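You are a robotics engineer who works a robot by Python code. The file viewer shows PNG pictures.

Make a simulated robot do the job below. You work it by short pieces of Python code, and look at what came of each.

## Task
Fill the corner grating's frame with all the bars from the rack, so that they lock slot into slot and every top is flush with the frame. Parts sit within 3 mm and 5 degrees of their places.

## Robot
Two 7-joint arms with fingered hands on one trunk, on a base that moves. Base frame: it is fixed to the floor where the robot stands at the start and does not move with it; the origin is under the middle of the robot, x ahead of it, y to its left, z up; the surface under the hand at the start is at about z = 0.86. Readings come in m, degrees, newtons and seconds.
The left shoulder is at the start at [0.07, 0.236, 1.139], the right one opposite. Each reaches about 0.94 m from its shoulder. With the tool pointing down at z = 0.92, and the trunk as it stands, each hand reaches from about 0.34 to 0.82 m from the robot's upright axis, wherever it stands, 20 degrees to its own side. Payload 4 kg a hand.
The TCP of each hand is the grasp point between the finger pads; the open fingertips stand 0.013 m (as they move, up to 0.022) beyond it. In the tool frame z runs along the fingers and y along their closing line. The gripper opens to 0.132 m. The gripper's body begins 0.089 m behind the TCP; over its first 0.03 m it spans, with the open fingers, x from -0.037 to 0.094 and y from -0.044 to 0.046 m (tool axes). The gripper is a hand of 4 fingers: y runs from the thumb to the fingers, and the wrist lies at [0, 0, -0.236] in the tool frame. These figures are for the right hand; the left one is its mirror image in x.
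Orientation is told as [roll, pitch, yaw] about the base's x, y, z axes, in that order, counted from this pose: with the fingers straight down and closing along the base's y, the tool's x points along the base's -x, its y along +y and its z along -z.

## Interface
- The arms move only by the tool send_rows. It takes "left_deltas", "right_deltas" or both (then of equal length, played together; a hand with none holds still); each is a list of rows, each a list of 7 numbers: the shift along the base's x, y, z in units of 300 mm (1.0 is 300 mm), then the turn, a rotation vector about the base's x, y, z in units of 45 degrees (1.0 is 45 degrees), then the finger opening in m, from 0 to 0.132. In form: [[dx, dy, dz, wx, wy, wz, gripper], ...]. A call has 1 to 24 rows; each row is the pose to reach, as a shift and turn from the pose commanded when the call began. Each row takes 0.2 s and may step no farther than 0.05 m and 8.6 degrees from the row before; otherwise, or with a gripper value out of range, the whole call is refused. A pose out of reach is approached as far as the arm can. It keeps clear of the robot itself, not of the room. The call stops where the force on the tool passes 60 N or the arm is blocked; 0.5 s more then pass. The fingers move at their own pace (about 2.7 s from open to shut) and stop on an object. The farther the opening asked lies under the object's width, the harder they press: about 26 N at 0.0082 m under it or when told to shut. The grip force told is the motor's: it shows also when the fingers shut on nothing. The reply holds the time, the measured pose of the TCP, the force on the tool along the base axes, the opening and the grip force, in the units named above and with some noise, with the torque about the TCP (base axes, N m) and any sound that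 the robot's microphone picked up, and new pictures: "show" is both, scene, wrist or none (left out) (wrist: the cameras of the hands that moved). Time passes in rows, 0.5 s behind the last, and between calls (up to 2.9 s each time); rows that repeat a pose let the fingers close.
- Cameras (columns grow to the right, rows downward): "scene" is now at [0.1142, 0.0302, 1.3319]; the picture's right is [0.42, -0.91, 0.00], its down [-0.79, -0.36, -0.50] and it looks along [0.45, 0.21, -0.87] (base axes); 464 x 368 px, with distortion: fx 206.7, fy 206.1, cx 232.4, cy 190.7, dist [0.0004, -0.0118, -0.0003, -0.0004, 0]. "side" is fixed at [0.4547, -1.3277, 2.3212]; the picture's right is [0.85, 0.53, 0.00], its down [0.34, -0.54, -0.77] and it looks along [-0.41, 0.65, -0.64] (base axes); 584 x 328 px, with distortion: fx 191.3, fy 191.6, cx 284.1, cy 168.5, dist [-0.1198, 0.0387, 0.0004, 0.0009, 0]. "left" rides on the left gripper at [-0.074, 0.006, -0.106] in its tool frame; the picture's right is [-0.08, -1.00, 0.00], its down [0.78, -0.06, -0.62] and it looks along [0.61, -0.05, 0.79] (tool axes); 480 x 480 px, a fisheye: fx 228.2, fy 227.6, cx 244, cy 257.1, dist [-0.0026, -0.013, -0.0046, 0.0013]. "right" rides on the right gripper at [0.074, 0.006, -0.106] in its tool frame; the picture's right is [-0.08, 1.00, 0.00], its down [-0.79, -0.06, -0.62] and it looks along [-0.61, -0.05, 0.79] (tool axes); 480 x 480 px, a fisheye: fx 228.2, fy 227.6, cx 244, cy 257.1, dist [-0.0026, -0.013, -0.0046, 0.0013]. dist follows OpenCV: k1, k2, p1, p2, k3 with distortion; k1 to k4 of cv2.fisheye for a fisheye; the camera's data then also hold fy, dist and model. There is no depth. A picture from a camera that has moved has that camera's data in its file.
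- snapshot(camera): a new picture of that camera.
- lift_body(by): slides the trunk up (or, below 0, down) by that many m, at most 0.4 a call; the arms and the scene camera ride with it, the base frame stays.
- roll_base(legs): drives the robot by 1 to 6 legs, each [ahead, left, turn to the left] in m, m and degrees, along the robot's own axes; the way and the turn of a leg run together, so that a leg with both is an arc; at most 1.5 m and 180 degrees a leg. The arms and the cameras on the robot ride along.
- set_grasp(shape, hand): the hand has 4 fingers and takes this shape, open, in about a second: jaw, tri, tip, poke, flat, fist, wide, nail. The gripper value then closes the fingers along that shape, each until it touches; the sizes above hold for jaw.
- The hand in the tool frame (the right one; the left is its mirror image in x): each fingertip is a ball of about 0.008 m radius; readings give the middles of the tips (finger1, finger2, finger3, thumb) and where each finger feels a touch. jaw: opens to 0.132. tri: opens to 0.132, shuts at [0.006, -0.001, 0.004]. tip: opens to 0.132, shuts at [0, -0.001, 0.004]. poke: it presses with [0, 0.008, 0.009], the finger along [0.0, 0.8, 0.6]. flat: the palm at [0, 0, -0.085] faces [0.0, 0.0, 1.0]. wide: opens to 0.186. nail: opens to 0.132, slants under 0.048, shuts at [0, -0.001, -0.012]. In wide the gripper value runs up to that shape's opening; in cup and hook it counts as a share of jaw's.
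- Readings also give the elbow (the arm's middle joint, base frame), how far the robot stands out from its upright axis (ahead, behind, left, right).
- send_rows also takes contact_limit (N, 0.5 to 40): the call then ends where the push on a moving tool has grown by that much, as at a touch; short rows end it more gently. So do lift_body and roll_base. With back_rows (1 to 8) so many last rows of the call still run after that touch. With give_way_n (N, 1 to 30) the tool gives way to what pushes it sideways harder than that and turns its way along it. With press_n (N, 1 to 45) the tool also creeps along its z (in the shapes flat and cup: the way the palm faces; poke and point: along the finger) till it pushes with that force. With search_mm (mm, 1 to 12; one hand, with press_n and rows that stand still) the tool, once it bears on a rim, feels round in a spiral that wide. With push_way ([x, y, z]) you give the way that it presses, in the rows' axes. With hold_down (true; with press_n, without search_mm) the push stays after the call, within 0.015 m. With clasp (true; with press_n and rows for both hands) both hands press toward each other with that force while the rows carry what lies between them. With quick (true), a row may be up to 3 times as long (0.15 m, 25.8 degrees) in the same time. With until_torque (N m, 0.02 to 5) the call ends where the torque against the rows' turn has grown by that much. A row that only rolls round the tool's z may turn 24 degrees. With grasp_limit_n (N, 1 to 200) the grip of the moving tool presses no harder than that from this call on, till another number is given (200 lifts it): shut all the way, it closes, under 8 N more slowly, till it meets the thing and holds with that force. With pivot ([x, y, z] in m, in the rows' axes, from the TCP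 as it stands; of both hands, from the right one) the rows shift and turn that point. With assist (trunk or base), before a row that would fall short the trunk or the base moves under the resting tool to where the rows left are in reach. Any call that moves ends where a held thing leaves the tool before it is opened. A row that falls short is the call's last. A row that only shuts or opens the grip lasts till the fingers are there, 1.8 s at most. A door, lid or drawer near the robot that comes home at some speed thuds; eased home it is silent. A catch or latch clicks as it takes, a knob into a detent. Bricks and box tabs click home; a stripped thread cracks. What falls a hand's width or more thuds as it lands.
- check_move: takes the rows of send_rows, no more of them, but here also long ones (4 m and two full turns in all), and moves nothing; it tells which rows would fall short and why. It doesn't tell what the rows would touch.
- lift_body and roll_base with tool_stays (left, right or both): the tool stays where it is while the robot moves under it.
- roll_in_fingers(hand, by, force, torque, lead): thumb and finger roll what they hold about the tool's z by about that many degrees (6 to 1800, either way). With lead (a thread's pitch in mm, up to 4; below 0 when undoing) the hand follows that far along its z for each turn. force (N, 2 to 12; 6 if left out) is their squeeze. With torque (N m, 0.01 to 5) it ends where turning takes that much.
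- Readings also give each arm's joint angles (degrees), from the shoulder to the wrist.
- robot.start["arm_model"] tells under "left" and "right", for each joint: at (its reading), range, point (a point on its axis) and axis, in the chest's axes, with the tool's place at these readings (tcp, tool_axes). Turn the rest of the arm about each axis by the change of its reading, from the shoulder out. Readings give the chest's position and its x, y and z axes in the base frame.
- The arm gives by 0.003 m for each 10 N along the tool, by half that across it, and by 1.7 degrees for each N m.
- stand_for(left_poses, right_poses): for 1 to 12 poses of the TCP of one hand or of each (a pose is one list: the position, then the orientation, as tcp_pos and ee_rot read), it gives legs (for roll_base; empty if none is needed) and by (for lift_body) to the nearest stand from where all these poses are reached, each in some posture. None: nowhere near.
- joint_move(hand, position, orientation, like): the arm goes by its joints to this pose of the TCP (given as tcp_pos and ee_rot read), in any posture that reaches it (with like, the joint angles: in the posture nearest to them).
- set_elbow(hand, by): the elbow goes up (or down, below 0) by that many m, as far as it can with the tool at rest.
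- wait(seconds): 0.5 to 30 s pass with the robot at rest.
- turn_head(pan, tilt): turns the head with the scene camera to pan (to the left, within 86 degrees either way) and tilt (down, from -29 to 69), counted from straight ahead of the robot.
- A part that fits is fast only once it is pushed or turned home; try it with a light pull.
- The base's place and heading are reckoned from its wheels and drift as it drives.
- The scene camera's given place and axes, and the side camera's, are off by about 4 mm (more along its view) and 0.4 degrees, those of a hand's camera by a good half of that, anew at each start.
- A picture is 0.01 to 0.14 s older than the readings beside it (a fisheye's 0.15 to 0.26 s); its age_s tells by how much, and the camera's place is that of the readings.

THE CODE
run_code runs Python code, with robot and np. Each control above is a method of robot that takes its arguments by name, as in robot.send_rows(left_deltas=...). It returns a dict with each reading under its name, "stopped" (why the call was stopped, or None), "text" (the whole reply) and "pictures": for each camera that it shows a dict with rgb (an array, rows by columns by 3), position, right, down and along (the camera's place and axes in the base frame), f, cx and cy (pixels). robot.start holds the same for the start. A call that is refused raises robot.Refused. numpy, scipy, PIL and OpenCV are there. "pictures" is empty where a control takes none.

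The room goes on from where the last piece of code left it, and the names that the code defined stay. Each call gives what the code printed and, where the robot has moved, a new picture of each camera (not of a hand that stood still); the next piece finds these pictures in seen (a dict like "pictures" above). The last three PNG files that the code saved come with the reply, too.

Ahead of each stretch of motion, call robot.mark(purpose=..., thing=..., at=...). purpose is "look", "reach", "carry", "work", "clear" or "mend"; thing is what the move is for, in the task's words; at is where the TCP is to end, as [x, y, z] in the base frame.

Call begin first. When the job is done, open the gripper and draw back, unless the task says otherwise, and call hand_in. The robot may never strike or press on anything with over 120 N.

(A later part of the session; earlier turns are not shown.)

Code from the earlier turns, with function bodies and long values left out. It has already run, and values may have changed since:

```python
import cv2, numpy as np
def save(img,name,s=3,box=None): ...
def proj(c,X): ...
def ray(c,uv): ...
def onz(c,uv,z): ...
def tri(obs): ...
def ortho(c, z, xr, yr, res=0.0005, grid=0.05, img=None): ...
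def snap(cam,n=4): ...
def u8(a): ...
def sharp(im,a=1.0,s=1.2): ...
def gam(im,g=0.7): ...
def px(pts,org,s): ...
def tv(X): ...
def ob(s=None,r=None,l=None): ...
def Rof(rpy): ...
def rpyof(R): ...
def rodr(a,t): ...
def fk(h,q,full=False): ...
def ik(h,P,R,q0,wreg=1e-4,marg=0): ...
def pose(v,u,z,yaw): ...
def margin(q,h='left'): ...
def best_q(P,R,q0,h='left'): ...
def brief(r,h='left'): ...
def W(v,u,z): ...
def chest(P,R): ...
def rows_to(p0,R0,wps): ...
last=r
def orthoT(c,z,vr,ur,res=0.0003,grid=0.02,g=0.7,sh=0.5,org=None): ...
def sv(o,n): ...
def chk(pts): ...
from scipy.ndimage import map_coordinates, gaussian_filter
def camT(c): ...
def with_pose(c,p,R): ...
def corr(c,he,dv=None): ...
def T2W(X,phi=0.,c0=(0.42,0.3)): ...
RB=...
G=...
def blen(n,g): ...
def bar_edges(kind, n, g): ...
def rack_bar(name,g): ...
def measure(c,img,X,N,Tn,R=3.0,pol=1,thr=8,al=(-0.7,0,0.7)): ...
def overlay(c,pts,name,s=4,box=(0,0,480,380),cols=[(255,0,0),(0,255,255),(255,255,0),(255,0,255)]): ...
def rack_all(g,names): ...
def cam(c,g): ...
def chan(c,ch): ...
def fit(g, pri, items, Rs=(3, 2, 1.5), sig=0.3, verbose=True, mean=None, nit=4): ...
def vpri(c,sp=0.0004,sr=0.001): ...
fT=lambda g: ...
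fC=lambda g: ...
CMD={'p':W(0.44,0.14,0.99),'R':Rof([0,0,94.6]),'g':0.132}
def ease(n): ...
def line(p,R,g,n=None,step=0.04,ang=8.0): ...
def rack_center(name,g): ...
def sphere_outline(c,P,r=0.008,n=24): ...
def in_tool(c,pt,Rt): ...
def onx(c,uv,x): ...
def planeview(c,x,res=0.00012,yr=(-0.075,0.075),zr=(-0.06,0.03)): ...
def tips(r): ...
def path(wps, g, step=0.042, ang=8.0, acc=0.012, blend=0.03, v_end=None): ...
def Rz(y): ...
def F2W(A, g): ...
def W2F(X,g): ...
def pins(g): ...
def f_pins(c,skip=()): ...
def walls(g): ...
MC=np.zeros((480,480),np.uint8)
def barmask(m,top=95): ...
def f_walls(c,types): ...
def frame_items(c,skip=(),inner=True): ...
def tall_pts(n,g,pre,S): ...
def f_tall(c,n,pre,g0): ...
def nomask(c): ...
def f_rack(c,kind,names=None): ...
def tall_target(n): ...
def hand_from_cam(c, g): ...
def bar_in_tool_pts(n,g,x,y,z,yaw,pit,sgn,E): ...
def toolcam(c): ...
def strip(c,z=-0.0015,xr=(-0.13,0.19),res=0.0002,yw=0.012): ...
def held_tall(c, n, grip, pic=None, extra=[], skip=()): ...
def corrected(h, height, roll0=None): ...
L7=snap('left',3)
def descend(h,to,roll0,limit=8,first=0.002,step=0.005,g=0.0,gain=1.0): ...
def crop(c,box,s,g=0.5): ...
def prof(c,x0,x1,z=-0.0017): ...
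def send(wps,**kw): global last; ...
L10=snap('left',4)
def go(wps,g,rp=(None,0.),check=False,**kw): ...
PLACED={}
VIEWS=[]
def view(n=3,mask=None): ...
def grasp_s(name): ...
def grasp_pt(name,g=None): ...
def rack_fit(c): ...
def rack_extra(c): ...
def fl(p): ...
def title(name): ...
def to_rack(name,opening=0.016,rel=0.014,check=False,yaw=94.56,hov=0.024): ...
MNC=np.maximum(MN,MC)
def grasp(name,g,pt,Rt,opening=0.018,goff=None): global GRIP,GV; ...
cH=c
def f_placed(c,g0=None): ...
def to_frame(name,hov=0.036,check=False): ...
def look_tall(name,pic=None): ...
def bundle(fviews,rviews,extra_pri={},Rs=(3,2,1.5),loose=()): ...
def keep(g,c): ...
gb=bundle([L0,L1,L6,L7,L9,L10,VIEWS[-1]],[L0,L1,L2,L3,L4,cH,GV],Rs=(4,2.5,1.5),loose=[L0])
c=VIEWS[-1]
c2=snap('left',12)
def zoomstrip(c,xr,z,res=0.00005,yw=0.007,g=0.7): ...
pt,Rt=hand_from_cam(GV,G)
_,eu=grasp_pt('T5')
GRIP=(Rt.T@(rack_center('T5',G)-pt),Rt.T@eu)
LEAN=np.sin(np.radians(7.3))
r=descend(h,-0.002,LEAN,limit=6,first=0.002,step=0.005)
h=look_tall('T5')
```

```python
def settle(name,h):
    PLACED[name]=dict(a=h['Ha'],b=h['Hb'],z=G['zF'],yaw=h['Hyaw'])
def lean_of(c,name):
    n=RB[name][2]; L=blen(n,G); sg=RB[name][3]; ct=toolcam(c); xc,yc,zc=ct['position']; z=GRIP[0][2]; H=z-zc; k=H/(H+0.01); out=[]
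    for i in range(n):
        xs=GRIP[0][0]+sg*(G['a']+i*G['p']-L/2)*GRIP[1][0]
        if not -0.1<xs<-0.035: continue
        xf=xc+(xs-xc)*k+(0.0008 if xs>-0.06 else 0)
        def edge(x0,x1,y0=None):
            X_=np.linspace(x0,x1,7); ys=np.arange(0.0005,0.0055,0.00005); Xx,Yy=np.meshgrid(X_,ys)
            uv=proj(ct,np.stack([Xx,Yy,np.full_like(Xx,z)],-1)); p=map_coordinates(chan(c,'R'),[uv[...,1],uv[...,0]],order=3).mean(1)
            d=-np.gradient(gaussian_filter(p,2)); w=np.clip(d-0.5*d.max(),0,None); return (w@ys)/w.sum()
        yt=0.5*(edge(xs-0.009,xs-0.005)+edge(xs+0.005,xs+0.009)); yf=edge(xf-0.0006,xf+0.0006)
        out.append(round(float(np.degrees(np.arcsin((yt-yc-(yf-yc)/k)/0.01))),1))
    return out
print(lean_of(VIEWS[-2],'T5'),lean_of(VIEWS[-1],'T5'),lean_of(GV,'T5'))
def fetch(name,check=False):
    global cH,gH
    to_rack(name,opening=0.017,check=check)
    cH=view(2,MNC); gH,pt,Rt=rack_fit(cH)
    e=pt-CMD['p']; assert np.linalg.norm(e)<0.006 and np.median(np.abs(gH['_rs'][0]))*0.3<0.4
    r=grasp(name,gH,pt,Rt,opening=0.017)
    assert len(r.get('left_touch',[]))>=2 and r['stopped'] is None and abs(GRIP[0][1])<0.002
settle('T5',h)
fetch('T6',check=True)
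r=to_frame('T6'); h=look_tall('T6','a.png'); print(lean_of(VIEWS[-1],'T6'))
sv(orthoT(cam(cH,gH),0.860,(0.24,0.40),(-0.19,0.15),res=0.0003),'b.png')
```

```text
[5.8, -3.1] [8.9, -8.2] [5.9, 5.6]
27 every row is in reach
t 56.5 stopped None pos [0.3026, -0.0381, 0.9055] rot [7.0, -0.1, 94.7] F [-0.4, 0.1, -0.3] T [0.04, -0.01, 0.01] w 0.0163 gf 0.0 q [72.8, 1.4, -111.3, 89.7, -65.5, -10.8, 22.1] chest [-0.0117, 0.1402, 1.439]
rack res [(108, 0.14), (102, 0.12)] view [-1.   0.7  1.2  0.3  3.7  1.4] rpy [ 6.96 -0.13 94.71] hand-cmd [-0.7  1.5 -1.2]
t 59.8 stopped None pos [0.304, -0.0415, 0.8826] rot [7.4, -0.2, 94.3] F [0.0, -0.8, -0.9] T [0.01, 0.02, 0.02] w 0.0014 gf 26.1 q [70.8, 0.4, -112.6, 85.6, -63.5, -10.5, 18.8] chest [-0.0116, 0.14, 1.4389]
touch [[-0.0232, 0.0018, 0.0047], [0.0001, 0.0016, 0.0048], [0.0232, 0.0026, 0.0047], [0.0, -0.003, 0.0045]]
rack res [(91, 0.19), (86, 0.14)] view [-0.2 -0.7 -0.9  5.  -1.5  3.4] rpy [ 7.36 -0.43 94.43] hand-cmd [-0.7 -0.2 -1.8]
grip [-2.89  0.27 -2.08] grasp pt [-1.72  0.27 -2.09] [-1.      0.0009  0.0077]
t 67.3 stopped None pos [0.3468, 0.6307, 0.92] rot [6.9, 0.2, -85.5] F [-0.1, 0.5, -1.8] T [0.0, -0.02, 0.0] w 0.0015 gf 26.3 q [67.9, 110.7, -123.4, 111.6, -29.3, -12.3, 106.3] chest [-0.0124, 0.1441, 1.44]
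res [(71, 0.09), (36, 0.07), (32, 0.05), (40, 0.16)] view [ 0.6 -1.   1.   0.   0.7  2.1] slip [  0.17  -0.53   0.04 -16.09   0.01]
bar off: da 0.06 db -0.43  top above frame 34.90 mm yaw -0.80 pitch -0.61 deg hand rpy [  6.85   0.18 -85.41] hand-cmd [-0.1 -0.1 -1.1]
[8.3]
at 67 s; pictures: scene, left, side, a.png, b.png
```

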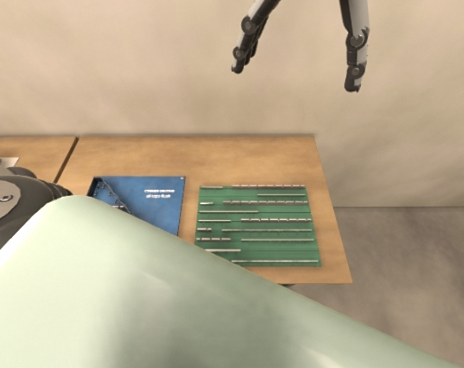

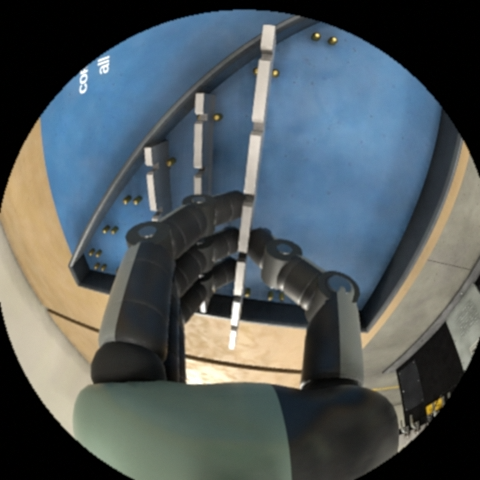

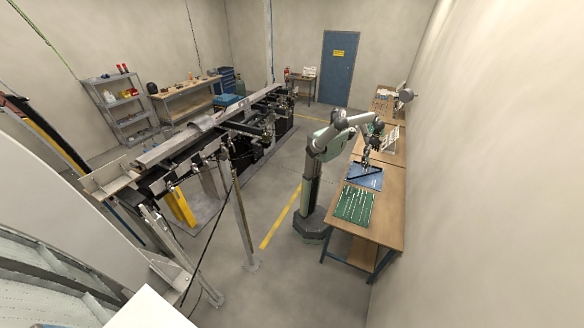

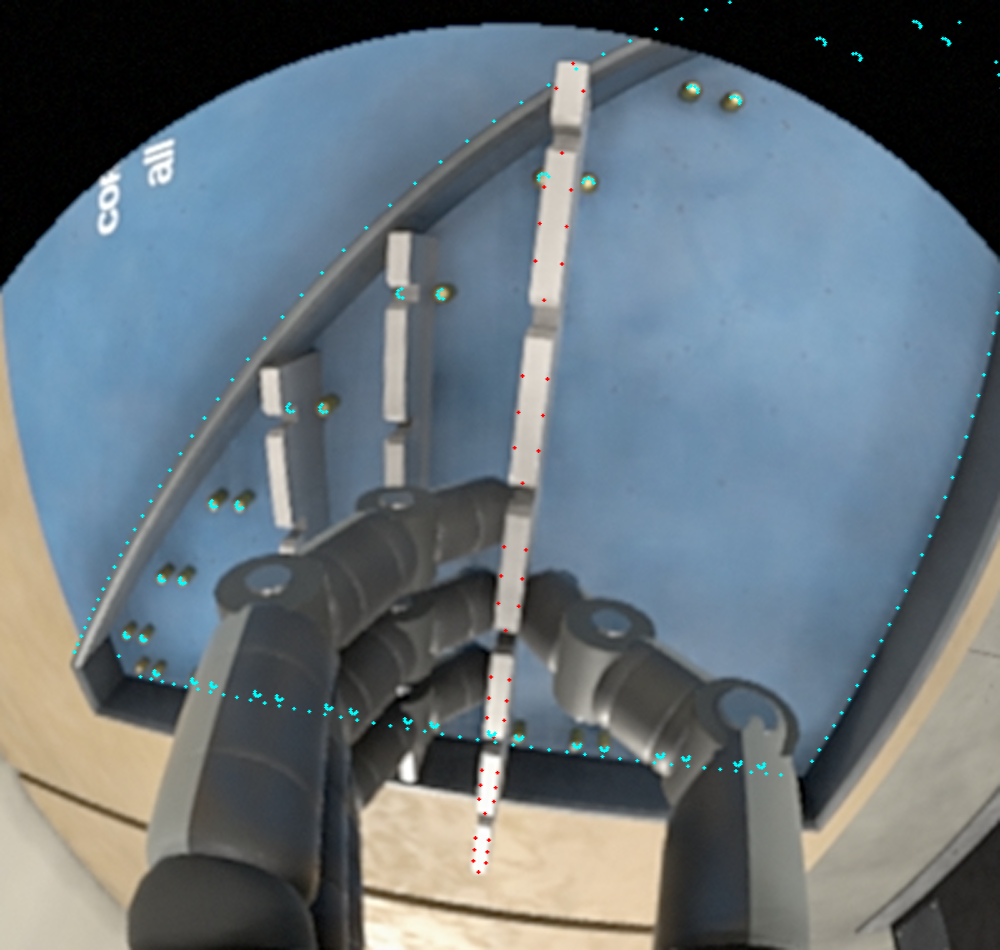

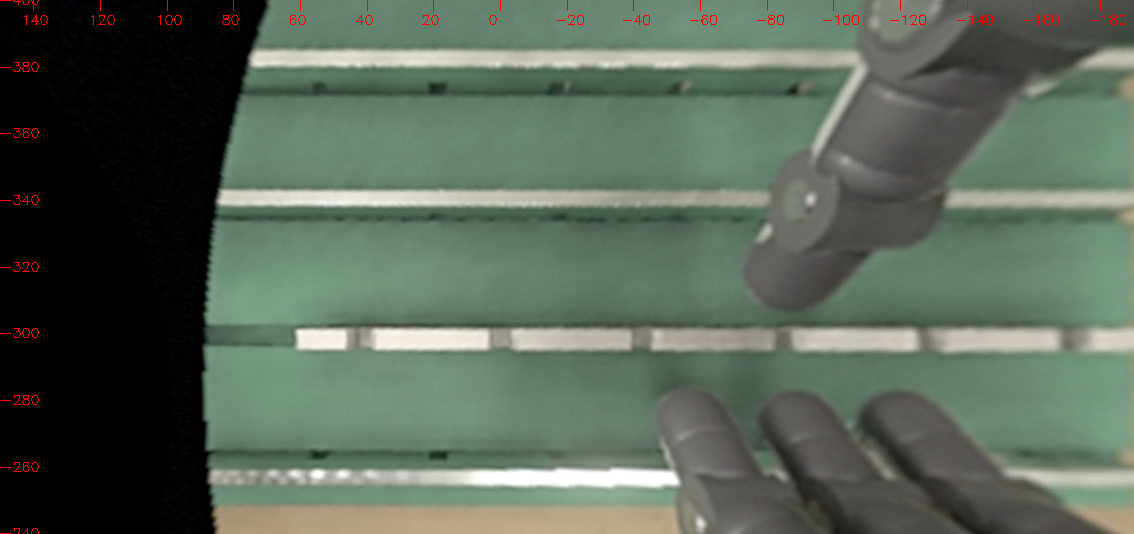

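```python
RB['C8']=(0,-1,8,-1)
def insert(name,h,lean=7.4,pic=None):
    ln=np.sin(np.radians(lean))
    r=descend(h,0.014,ln,limit=6,first=0.0015,step=0.006); brief(r)
    h=look_tall(name); print('lean',lean_of(VIEWS[-1],name))
    L=blen(RB[name][2],G)
    if r['stopped'] or abs(h['off'][0])+abs(h['off'][3])*L/2>0.0035 or abs(h['off'][1])>0.002: print('CHECK'); return h
    r=descend(h,-0.002,ln,limit=6,first=0.0015,step=0.005); brief(r)
    h=look_tall(name,pic)
    sv(np.concatenate([strip(c_,xr=(-0.125,0.185),res=0.0002,z=GRIP[0][2]) for c_ in (GV,VIEWS[-3],VIEWS[-1])],0),'b.png')
    return h
h=insert('T6',h,7.8)
```

```text
t 68.6 stopped None pos [0.3471, 0.6298, 0.8992] rot [8.1, -0.6, -84.8] F [-0.2, 1.0, -2.7] T [0.02, 0.01, 0.0] w 0.0014 gf 25.8 q [68.1, 108.0, -128.2, 109.4, -23.1, -12.0, 106.8] chest [-0.012, 0.1442, 1.44]
res [(46, 0.1), (40, 0.09), (31, 0.06), (42, 0.14)] view [ 1.2  0.3  2.5 -0.4  0.2  1.1] slip [  0.15  -0.45   0.03 -22.25   0.05]
bar off: da 0.52 db 1.18  top above frame 17.65 mm yaw -0.37 pitch 0.28 deg hand rpy [  8.    -0.71 -84.64] hand-cmd [ 0.5 -1.2  2.5]
lean [7.5]
t 70.3 stopped stopped in row 5 (left hand): the force on the tool changed by as much as was asked; the commanded pose now lies on the row's line, as far along as the tool got pos [0.3457, 0.6312, 0.8836] rot [7.9, -0.4, -84.3] F [1.0, -1.0, -0.4] T [0.0, -0.01, -0.02] w 0.0016 gf 26.2 q [62.9, 104.2, -127.5, 107.5, -18.4, -11.9, 109.1] chest [-0.0119, 0.1446, 1.4391]
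res [(45, 0.06), (39, 0.07), (30, 0.03), (41, 0.24)] view [-1.1 -0.4  1.4 -0.5 -2.   1.4] slip [  0.15  -0.36   0.07 -22.73   0.03]
bar off: da -0.38 db 0.38  top above frame -0.56 mm yaw 0.03 pitch -0.06 deg hand rpy [  7.99  -0.37 -84.21] hand-cmd [ 0.2 -1.5  0.5]
at 70 s; pictures: scene, left, side, b.png
```

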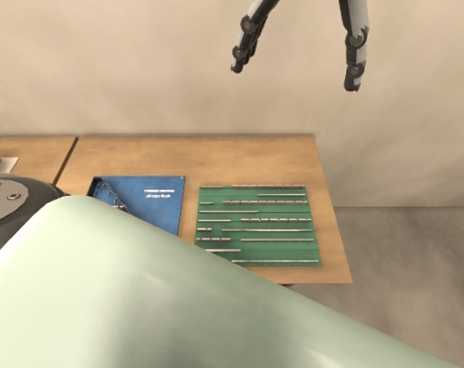

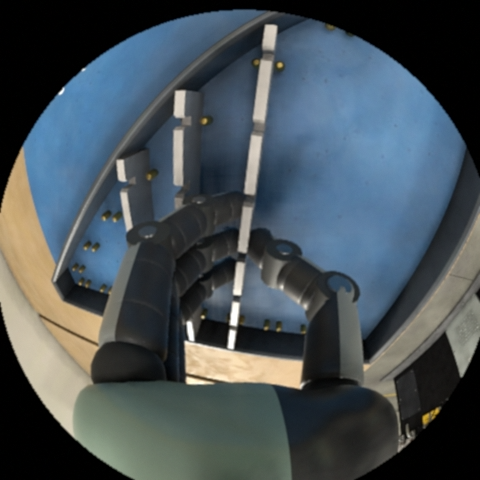

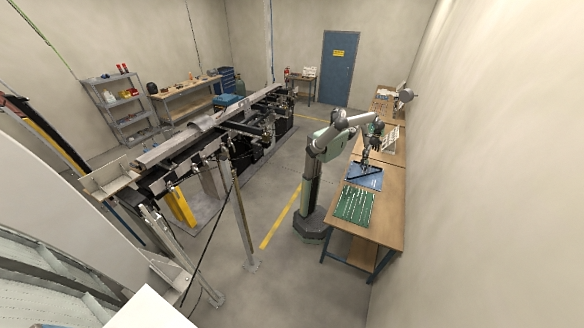

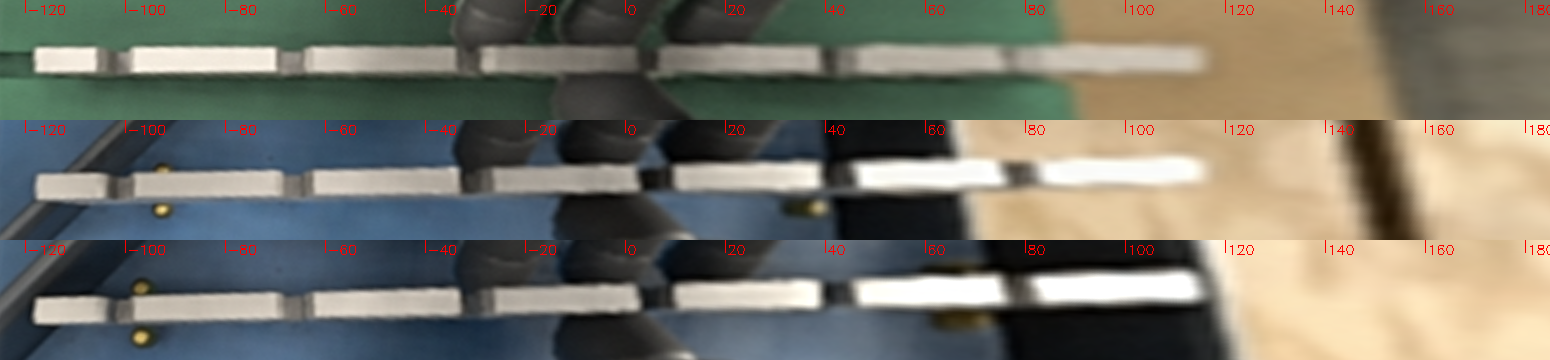

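```python
settle('T6',h); LEAND=7.3
fetch('T7')
r=to_frame('T7'); h=look_tall('T7','a.png'); print(lean_of(VIEWS[-1],'T7'))
```

```text
t 78.8 stopped None pos [0.416, -0.0131, 0.907] rot [7.2, -0.1, 94.9] F [0.9, -0.3, 0.0] T [0.0, -0.03, -0.01] w 0.0171 gf 0.1 q [75.1, 8.2, -110.2, 79.0, -64.8, -3.3, 5.7] chest [-0.0106, 0.1412, 1.4412]
rack res [(110, 0.16), (94, 0.13)] view [-0.7  0.1  4.8  2.1  1.3 -0.3] rpy [ 7.21 -0.13 94.8 ] hand-cmd [-0.1 -0.5  5.5]
t 81.1 stopped None pos [0.4142, -0.0118, 0.8776] rot [7.3, -0.2, 94.4] F [-0.2, -1.0, 0.1] T [0.04, 0.03, 0.04] w 0.0024 gf 26.3 q [72.2, 6.7, -111.9, 74.3, -62.1, -3.7, 2.5] chest [-0.0109, 0.1406, 1.4411]
touch [[-0.0226, 0.0006, 0.0049], [0.0005, 0.0012, 0.0047], [0.0228, 0.0012, 0.0046], [-0.0001, -0.0045, 0.0042]]
rack res [(81, 0.25), (88, 0.14)] view [ 0.5  1.  -0.4 -0.3 -4.  -3.5] rpy [ 7.03 -0.11 94.12] hand-cmd [-1.3 -0.  -0.2]
grip [-1.63 -0.2  -7.31] grasp pt [ 0.57 -0.21 -7.32] [-1.      0.0071  0.0029]
t 86.6 stopped None pos [0.313, 0.6064, 0.917] rot [7.2, -0.2, 94.8] F [-0.1, 0.0, -3.4] T [0.0, 0.01, -0.03] w 0.0011 gf 26.2 q [76.9, 106.0, -125.7, 110.2, -49.4, -8.9, -66.2] chest [-0.0133, 0.1447, 1.438]
res [(68, 0.13), (64, 0.06), (29, 0.08), (42, 0.29)] view [ 0.5 -0.1 -1.2 -1.3  0.5 -1.6] slip [ -0.38  -0.1    0.12 -34.86   0.15]
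bar off: da 1.01 db 0.38  top above frame 35.95 mm yaw -1.34 pitch -0.00 deg hand rpy [ 7.29 -0.12 94.8 ] hand-cmd [ 1.4 -0.4 -0.2]
[8.1, 5.1]
at 87 s; pictures: scene, left, side, a.png
```

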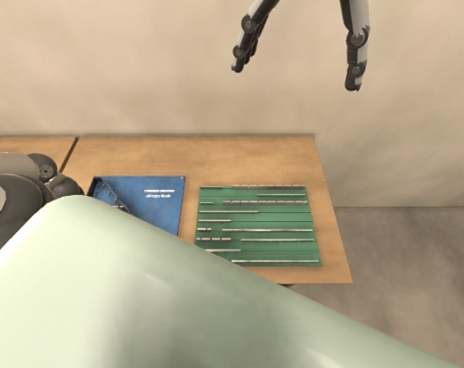

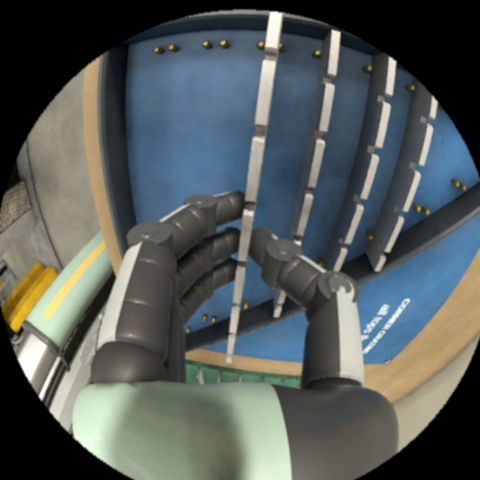

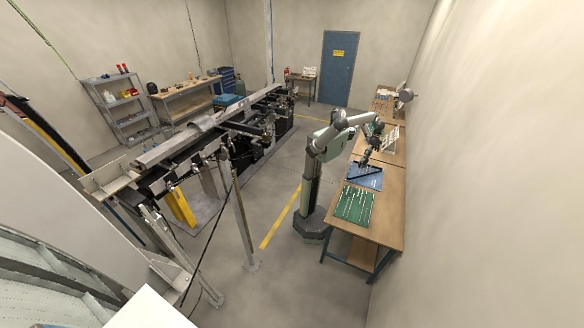

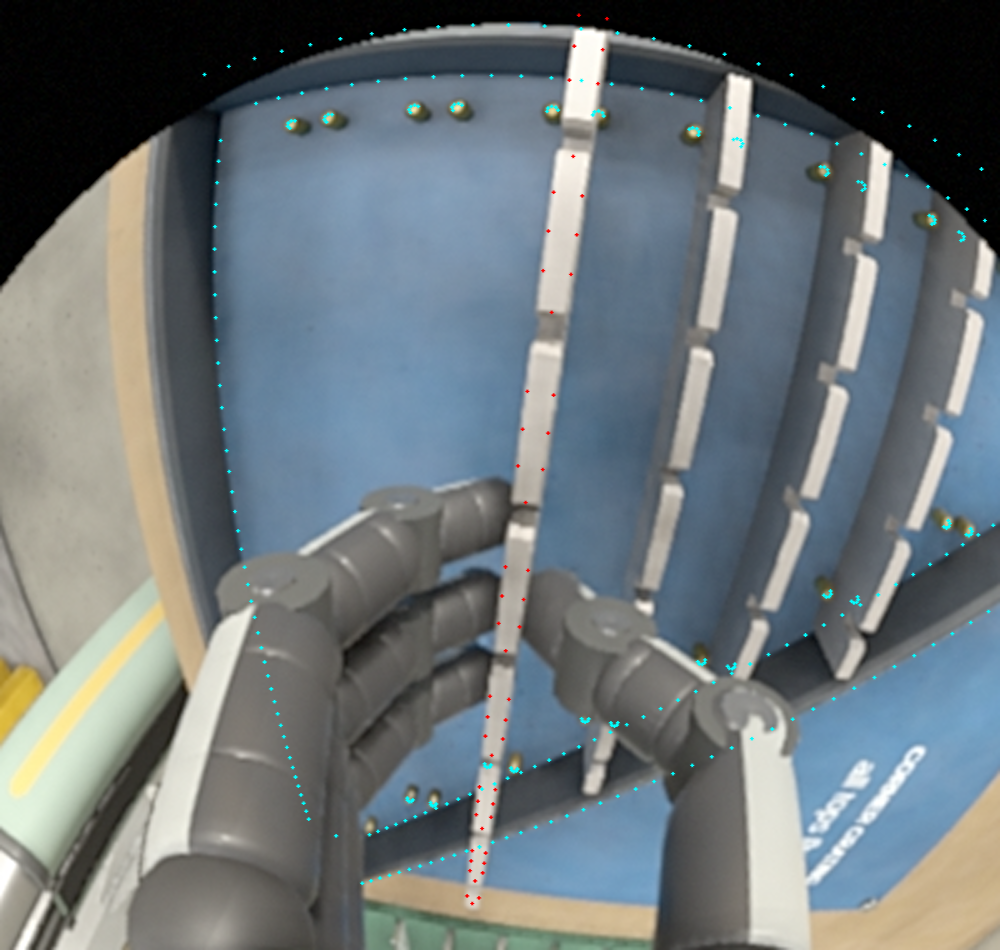

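```python
h=look_tall('T7')
ln=np.sin(np.radians(7.3))
r=descend(h,0.015,ln,limit=6,first=0.0015,step=0.006); brief(r)
fr=[robot.snapshot(camera='left')['pictures']['left'] for i in range(5)]
for f in fr:
    c=dict(f); c['rgb']=f['rgb'].astype(np.float32); c['id']='X'; c['mask']=barmask(MC,0); print(f['age_s'],f['position'],end=' ')
    h=held_tall(c,7,GRIP)
```

```text
res [(69, 0.13), (65, 0.07), (29, 0.11), (42, 0.31)] view [ 0.5 -0.1 -1.2 -1.3  0.5 -1.6] slip [ -0.38  -0.09   0.12 -34.86   0.15]
bar off: da 1.02 db 0.39  top above frame 35.96 mm yaw -1.34 pitch 0.00 deg hand rpy [ 7.29 -0.12 94.8 ] hand-cmd [ 1.4 -0.4 -0.2]
t 88.1 stopped None pos [0.3106, 0.6046, 0.8961] rot [7.4, 0.0, 95.8] F [-0.1, 0.0, -2.1] T [-0.04, 0.02, -0.01] w 0.0012 gf 26.5 q [75.3, 102.1, -129.8, 107.6, -43.3, -8.3, -64.5] chest [-0.0128, 0.1443, 1.4416]
0.222 [0.3114 0.6784 1.0008] res [(56, 0.1), (45, 0.09), (26, 0.15), (42, 0.23)] view [-0.7  0.   1.4  0.4  0.2 -0.1] slip [ -0.06  -0.08   0.12 -44.53   0.19]
bar off: da -1.31 db 1.54  top above frame 16.96 mm yaw -0.92 pitch 0.11 deg hand rpy [ 7.35 -0.01 95.78] hand-cmd [-0.1 -2.   1.8]
0.222 [0.3114 0.6784 1.0008] res [(55, 0.11), (45, 0.08), (26, 0.11), (43, 0.24)] view [-0.8  0.1  1.4  0.3  0.1 -0. ] slip [ -0.06  -0.09   0.11 -44.51   0.12]
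bar off: da -1.32 db 1.51  top above frame 16.94 mm yaw -0.91 pitch 0.11 deg hand rpy [ 7.34 -0.01 95.78] hand-cmd [-0.1 -2.   1.8]
0.222 [0.3114 0.6784 1.0008] res [(56, 0.12), (45, 0.09), (26, 0.12), (42, 0.24)] view [-0.7  0.   1.4  0.5  0.4 -0.1] slip [ -0.07  -0.08   0.12 -44.54   0.19]
bar off: da -1.30 db 1.55  top above frame 16.96 mm yaw -0.92 pitch 0.10 deg hand rpy [ 7.36 -0.02 95.78] hand-cmd [-0.1 -2.   1.8]
0.222 [0.3114 0.6784 1.0008] res [(56, 0.12), (45, 0.12), (26, 0.11), (42, 0.24)] view [-0.8 -0.   1.4  0.7  0.2  0.1] slip [ -0.07  -0.09   0.12 -44.61   0.19]
bar off: da -1.30 db 1.55  top above frame 16.96 mm yaw -0.91 pitch 0.10 deg hand rpy [ 7.35 -0.03 95.79] hand-cmd [-0.1 -2.   1.8]
0.222 [0.3114 0.6784 1.0008] res [(56, 0.11), (45, 0.09), (26, 0.14), (43, 0.24)] view [-0.7  0.   1.4  0.6  0.5 -0. ] slip [ -0.06  -0.08   0.11 -44.51   0.14]
bar off: da -1.27 db 1.54  top above frame 16.96 mm yaw -0.91 pitch 0.10 deg hand rpy [ 7.36 -0.02 95.78] hand-cmd [-0.  -2.   1.8]
at 88 s; pictures: scene, left, side
```

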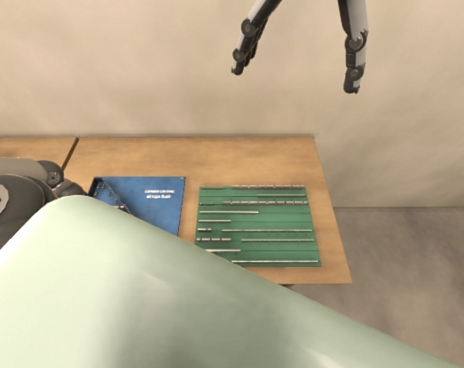

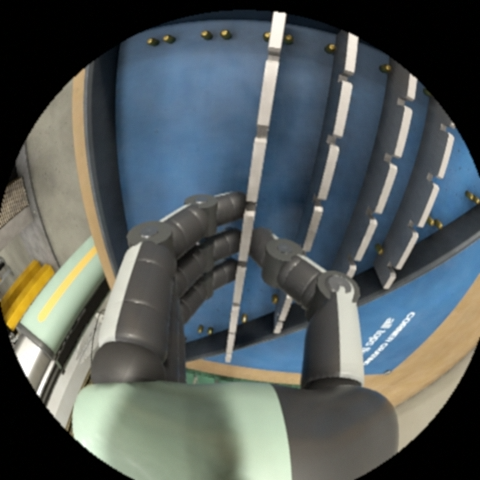

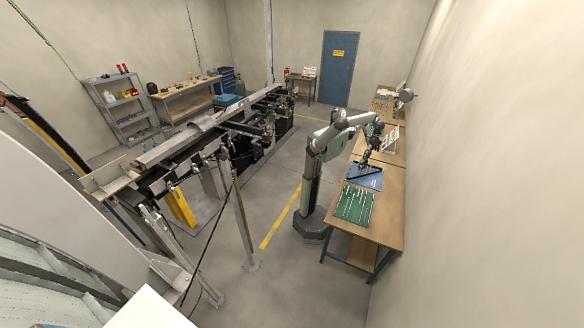

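```python
r=robot.wait(seconds=0.5); brief(r); print(r['left_touch'],r['left_fingertips'])
h=look_tall('T7'); print(lean_of(VIEWS[-1],'T7'))
sv(np.concatenate([strip(c_,xr=(-0.125,0.185),res=0.0002,z=GRIP[0][2]) for c_ in (GV,VIEWS[-2],VIEWS[-1])],0),'b.png')
```

```text
t 88.6 stopped None pos [0.3108, 0.6051, 0.8961] rot [7.2, -0.2, 95.9] F [-0.8, -1.0, -3.0] T [-0.01, 0.0, 0.0] w 0.0012 gf 26.2 q [75.3, 102.1, -129.8, 107.5, -43.3, -8.3, -64.6] chest [-0.0128, 0.1442, 1.4416]
[[-0.0226, -0.0007, 0.0039], [0.0001, 0.0007, 0.0042], [0.0231, 0.0017, 0.0048], [0.0002, -0.004, 0.004]] [[-0.0234, 0.0049, 0.0056], [-0.0002, 0.0064, 0.0045], [0.0223, 0.0067, 0.0048], [0.0, -0.0104, 0.0033]]
res [(56, 0.11), (45, 0.1), (26, 0.09), (42, 0.24)] view [ 0.8 -0.7  0.7  0.5 -0.3  0.5] slip [ -0.06  -0.06   0.12 -44.65   0.19]
bar off: da -1.03 db 1.35  top above frame 16.46 mm yaw -0.91 pitch 0.06 deg hand rpy [ 7.34 -0.06 95.79] hand-cmd [ 0.2 -1.8  1.3]
[19.6, 3.3]
at 89 s; pictures: scene, side, b.png
```

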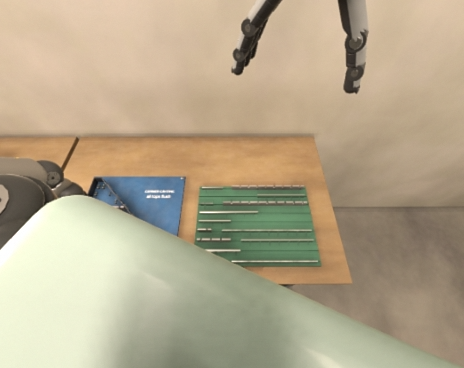

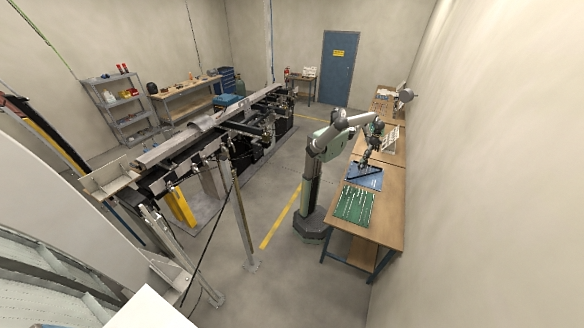

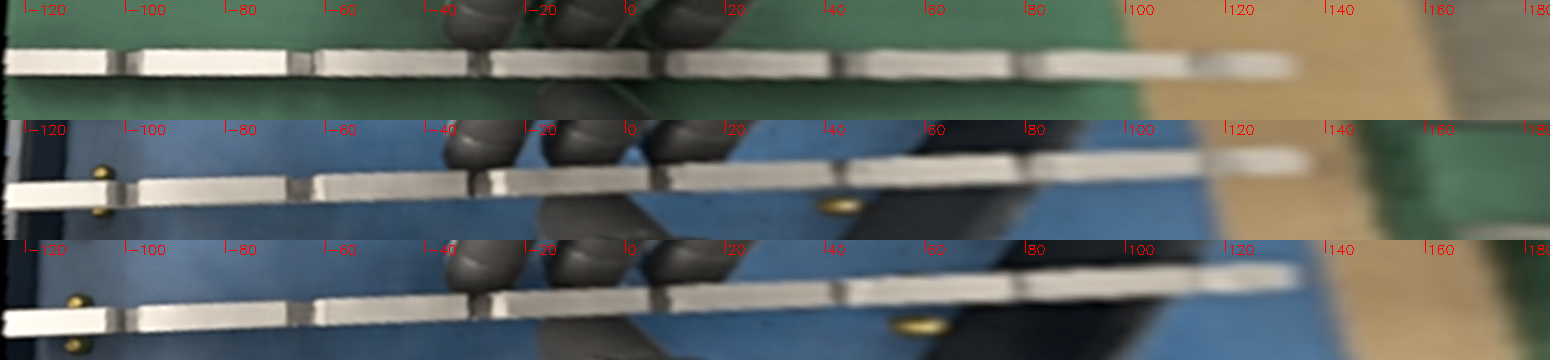

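```python
def descend(h,to,roll0,limit=8,first=0.002,step=0.005,g=0.0,hold=True):
    p1,R1=corrected(h,h['off'][2]-first,roll0); p2,_=corrected(h,to,roll0)
    n=max(1,int(np.ceil((p1[2]-p2[2])/step))); d=p2-p1
    fs=[k/n for k in range(n+1)]
    if hold: fs=fs[:-1]+[1-min(0.3,0.0005/np.linalg.norm(d)),1]
    return send([(p1+d*f,R1,g) for f in fs],contact_limit=limit)
r=descend(h,0.0115,ln,limit=6,first=0.002); brief(r)
h=look_tall('T7','a.png'); print(lean_of(VIEWS[-1],'T7'))
```

```text
t 89.9 stopped None pos [0.3123, 0.6069, 0.8911] rot [7.4, 0.0, 96.8] F [-0.3, 0.3, -2.2] T [-0.01, -0.03, 0.01] w 0.0012 gf 25.5 q [68.9, 100.7, -125.4, 106.8, -41.1, -7.0, -62.9] chest [-0.0118, 0.1438, 1.4401]
res [(52, 0.11), (40, 0.08), (25, 0.13), (34, 0.16)] view [ 0.2 -0.8  0.8 -0.8  0.7 -0.4] slip [ -0.08   0.01   0.1  -43.8    0.21]
bar off: da 0.65 db 0.32  top above frame 11.74 mm yaw 0.16 pitch 0.11 deg hand rpy [ 7.42 -0.01 96.81] hand-cmd [ 0.9 -2.   1.6]
[14.9, 3.2]
at 90 s; pictures: scene, left, side, a.png
```

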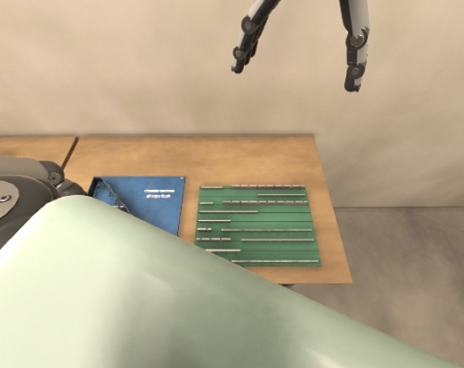

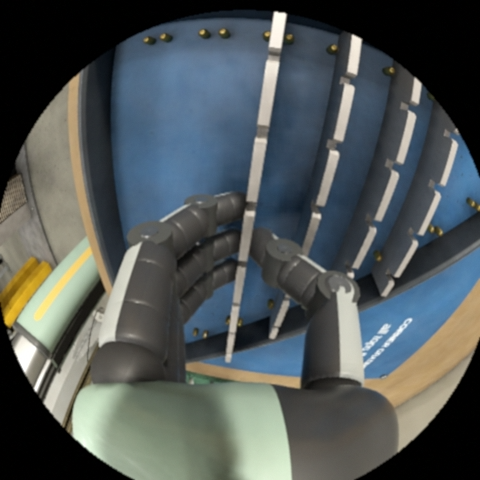

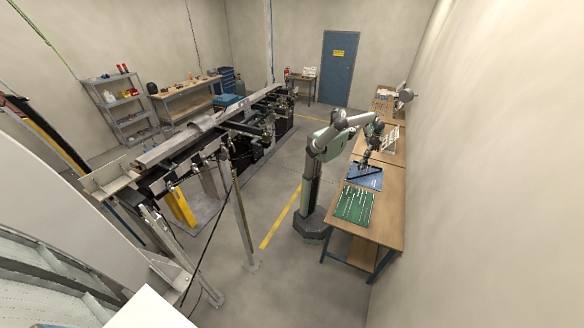

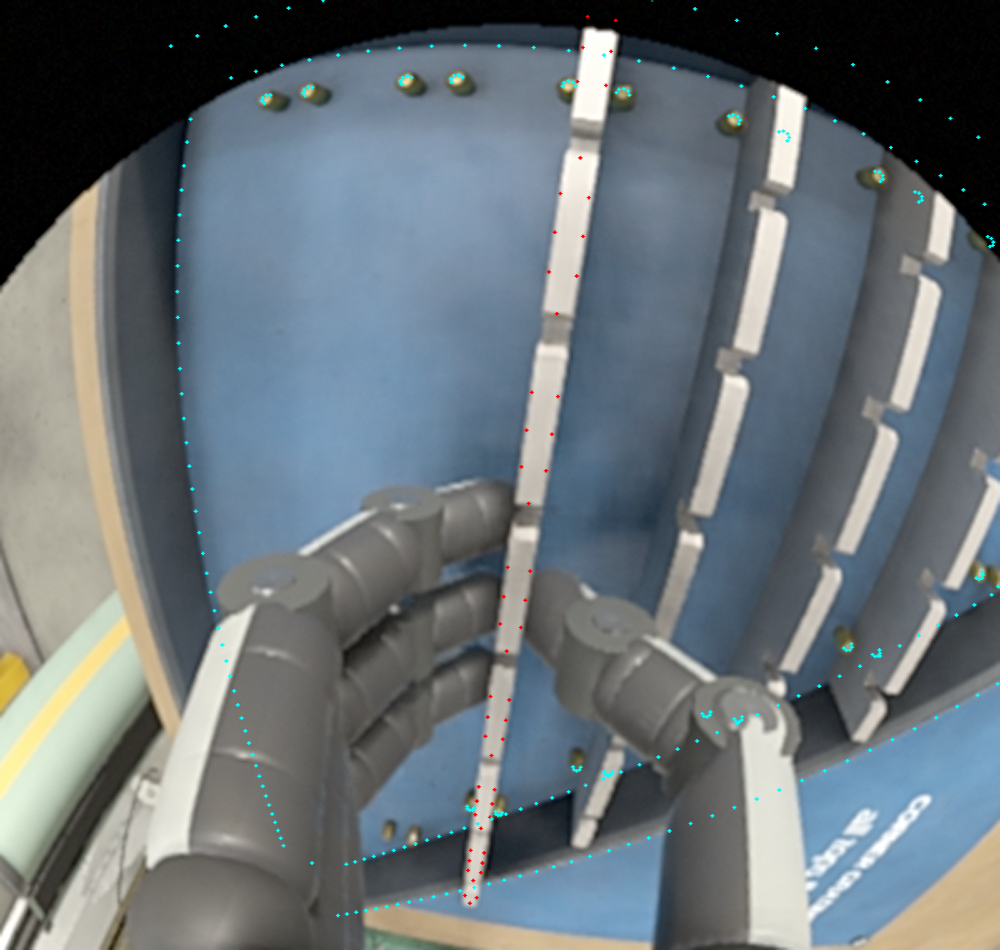

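```python
def damp(h,k=0.7):
    h=dict(h); o=h['off']; h['off']=(o[0]*k,o[1]*k,o[2],o[3]*k,o[4]*k); return h
r=descend(damp(h),-0.002,ln,limit=6,first=0.001,hold=False); brief(r)
h=look_tall('T7')
sv(np.concatenate([strip(c_,xr=(-0.125,0.185),res=0.0002,z=GRIP[0][2]) for c_ in (GV,VIEWS[-2],VIEWS[-1])],0),'b.png')
```

```text
t 91.5 stopped stopped in row 4 (left hand): the force on the tool changed by as much as was asked; the commanded pose now lies on the row's line, as far along as the tool got pos [0.3121, 0.6068, 0.879] rot [7.4, 0.0, 96.8] F [-0.8, -1.2, -2.4] T [0.01, -0.03, 0.03] w 0.0007 gf 25.8 q [67.9, 98.5, -127.0, 105.2, -38.2, -6.6, -62.4] chest [-0.0118, 0.1438, 1.4403]
res [(39, 0.09), (40, 0.08), (24, 0.09), (14, 0.29)] view [ 0.4 -1.1  1.  -1.7 -0.7  0.7] slip [-1.16  0.31 -0.03 -6.46 -0.11]
bar off: da -0.96 db -0.24  top above frame -0.99 mm yaw 2.33 pitch 0.10 deg hand rpy [ 7.38 -0.   96.84] hand-cmd [ 0.7 -1.4 -0.3]
at 91 s; pictures: scene, left, side, b.png
```

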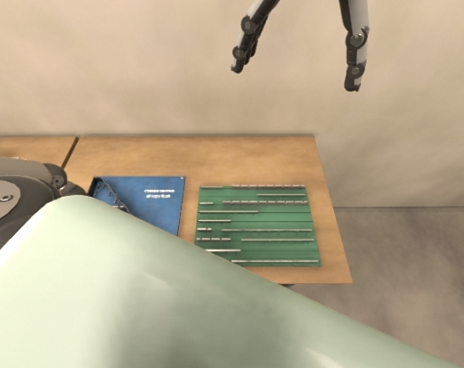

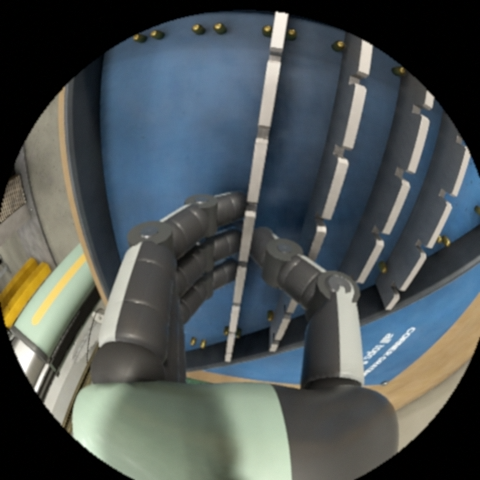

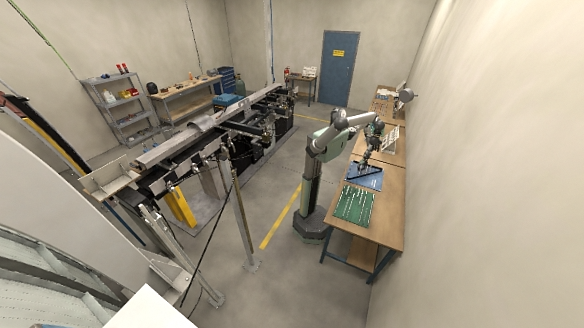

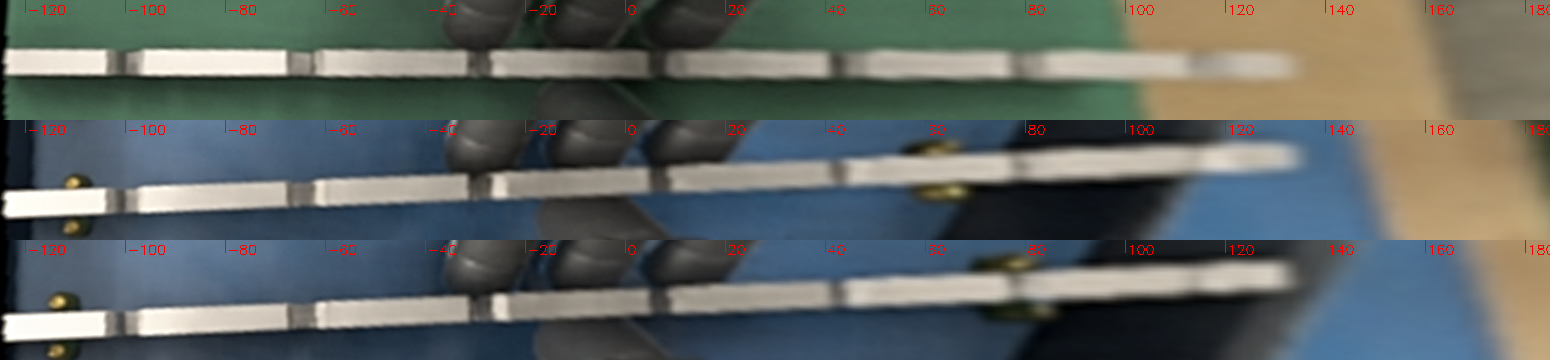

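```python
_path=path
def path(wps,g,**kw):
    Pp,Yy,f=_path(wps,g,**kw)
    d=Pp[-1]-Pp[-2]; k=1-min(0.3,0.0008/max(np.linalg.norm(d),1e-9))
    ins=lambda A:np.concatenate([A[:-1],[A[-2]+k*(A[-1]-A[-2])],A[-1:]])
    return ins(Pp),ins(Yy),ins(f)
def coarse(c,g1,pts_fun,t,ar=0.002,yr=0.06):
    cc=cam(c,g1); img=gaussian_filter(chan(c,'R'),0.7); best=None
    for da in np.arange(-ar,ar+1e-9,0.0005):
        for dy in np.arange(-yr,yr+1e-9,0.004):
            gg=dict(g1); gg['Ha']+=da; gg['Hyaw']+=dy; v=[]
            for q in (-t/2-0.001,-t/2+0.001,t/2-0.001,t/2+0.001):
                x=proj(cc,pts_fun(gg,q)); v.append(map_coordinates(img,[x[:,1],x[:,0]],order=1,mode='nearest'))
            s=np.sum(np.clip(np.minimum(v[1]-v[0],v[2]-v[3]),-30,80))
            if best is None or s>best[0]: best=(s,da,dy)
    return best[1],best[2]
def held_tall(c,n,grip,pic=None,extra=[],skip=()):
    g0=dict(G); vp=vpri(c,0.0015,0.004)
    g1=fit(g0,vp,frame_items(c,skip=skip)+extra,Rs=(4,2.5,1.5),verbose=False,nit=2)
    pt,Rt=hand_from_cam(c,g1)
    A=W2F(pt+Rt@grip[0],g1); ax=W2F(pt+Rt@(grip[0]+grip[1]),g1)-A
    if ax[1]<0: ax=-ax
    g1.update(Ha=A[0],Hb=A[1],Hz=A[2],Hyaw=np.arctan2(ax[0],ax[1]),Hpit=ax[2]); g0=dict(g1)
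    S=np.linspace(0.003,blen(n,G)-0.003,60)
    da,dy=coarse(c,g1,lambda gg,q:tall_pts(n,gg,'H',np.c_[S,np.full(60,q)]),0.005); g1['Ha']+=da; g1['Hyaw']+=dy
    cb=nomask(c); cb['mask']=np.zeros((480,480),np.uint8); cb['mask'][228:250]=1
    hp=dict(Ha=.002,Hb=.002,Hz=.0001,Hyaw=.01,Hpit=.0005)
    g2=fit(g1,hp,[(cb,f_tall(cam(c,g1),n,'H',g1),'R',1,'bias')],Rs=(4,2.5,1.5),verbose=False,nit=2)
    print('res',[(len(r),round(float(np.median(np.abs(r))*0.3),2)) for r in g1['_rs']+g2['_rs'] if len(r)],'view',np.round([g1[k]*1e3 for k in vp],1),'slip',np.round([(g2[k]-g0[k])*1e3 for k in hp],2))
    a,b=tall_target(n)
    g2['off']=(g2['Ha']-a,g2['Hb']-b,g2['Hz']-G['zF'],g2['Hyaw'],g2['Hpit']); g2['pt'],g2['Rt']=pt,Rt
    print('bar off: da %.2f db %.2f  top above frame %.2f mm yaw %.2f pitch %.2f deg'%(*(np.array(g2['off'][:3])*1e3),*np.degrees(g2['off'][3:])),'hand rpy',rpyof(Rt).round(2),'hand-cmd',np.round((pt-CMD['p'])*1e3,1))
    if pic:
        cc=cam(c,g2); overlay(c,[proj(cc,f_tall(cc,n,'H',g2)(g2)[0])]+[np.concatenate([proj(cc,i[1](g2)[0]) for i in frame_items(c,skip=skip)+extra])],pic,2,(40,0,440,380))
    return g2
h=held_tall(VIEWS[-1],7,GRIP); assert abs(h['off'][3])<0.008 and abs(h['off'][0])<0.001
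def fetch(name,check=False,rel=0.012):
    global cH,gH
    to_rack(name,opening=0.017,check=check,rel=rel)
    cH=view(2,MNC); gH,pt,Rt=rack_fit(cH)
    if abs(gH[cH['id']+'_2'])>0.0025:
        robot.wait(seconds=0.5); cH=view(2,MNC); gH,pt,Rt=rack_fit(cH)
    e=pt-CMD['p']; assert np.linalg.norm(e)<0.006 and np.median(np.abs(gH['_rs'][0]))*0.3<0.4
    r=grasp(name,gH,pt,Rt,opening=0.017)
    assert len(r.get('left_touch',[]))>=2 and r['stopped'] is None and abs(GRIP[0][1])<0.002
settle('T7',h)
fetch('T8',rel=0.0075)
r=to_frame('T8'); h=look_tall('T8','a.png')
sv(orthoT(cam(cH,gH),0.860,(0.46,0.59),(-0.19,0.10),res=0.0003),'b.png')
```

```text
res [(39, 0.09), (40, 0.08), (24, 0.09), (43, 0.25)] view [ 0.4 -1.1  1.  -1.7 -0.7  0.7] slip [  0.25   0.01   0.07 -48.55  -0.02]
bar off: da 0.46 db -0.55  top above frame -0.89 mm yaw -0.08 pitch 0.10 deg hand rpy [ 7.38 -0.   96.84] hand-cmd [ 0.7 -1.4 -0.3]
t 98.1 stopped None pos [0.5652, 0.0208, 0.9056] rot [7.1, 0.0, 94.8] F [-0.4, 0.9, 0.4] T [0.02, 0.03, 0.02] w 0.0174 gf 0.0 q [74.6, 5.9, -108.2, 46.8, -67.7, 8.4, -21.9] chest [-0.0108, 0.1391, 1.4402]
rack res [(73, 0.15), (102, 0.15)] view [-1.2  0.3 -0.1  0.6 -0.5  1.5] rpy [ 7.13  0.05 94.78] hand-cmd [-0.6 -1.1 -0.3]
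t 100.5 stopped None pos [0.5674, 0.0207, 0.8818] rot [7.4, 0.0, 94.2] F [0.9, 0.6, 0.0] T [0.0, -0.03, -0.03] w 0.0004 gf 26.1 q [72.2, 2.8, -110.4, 39.9, -65.8, 10.6, -25.1] chest [-0.0107, 0.1389, 1.4401]
touch [[-0.0233, 0.0029, 0.0039], [-0.0004, 0.0016, 0.0037], [0.023, 0.002, 0.0053], [-0.0003, -0.0027, 0.0037]]
rack res [(67, 0.2), (107, 0.17)] view [-1.8  0.9 -1.2 -2.9  3.9  1.3] rpy [ 7.65  0.1  94.28] hand-cmd [-1.5 -0.9 -1.9]
grip [ 1.46 -0.35 -3.18] grasp pt [ 0.28 -0.34 -3.18] [-1.      0.0046 -0.0011]
t 106.1 stopped None pos [0.2776, 0.5874, 0.9201] rot [7.4, 0.1, 94.7] F [0.1, 0.3, -3.3] T [-0.02, 0.01, 0.0] w 0.0009 gf 26.3 q [68.7, 107.7, -123.4, 116.5, -44.3, -11.9, -64.6] chest [-0.0134, 0.1443, 1.4404]
res [(54, 0.13), (39, 0.12), (42, 0.09), (49, 0.19)] view [ 0.1  0.6  0.3 -1.   1.1 -1.3] slip [-1.15  0.09 -0.1  19.16 -0.19]
bar off: da -1.35 db -0.18  top above frame 35.28 mm yaw 1.45 pitch -0.03 deg hand rpy [ 7.48  0.08 94.67] hand-cmd [-0.2  0.2 -0.6]
at 106 s; pictures: scene, left, side, a.png, b.png
```

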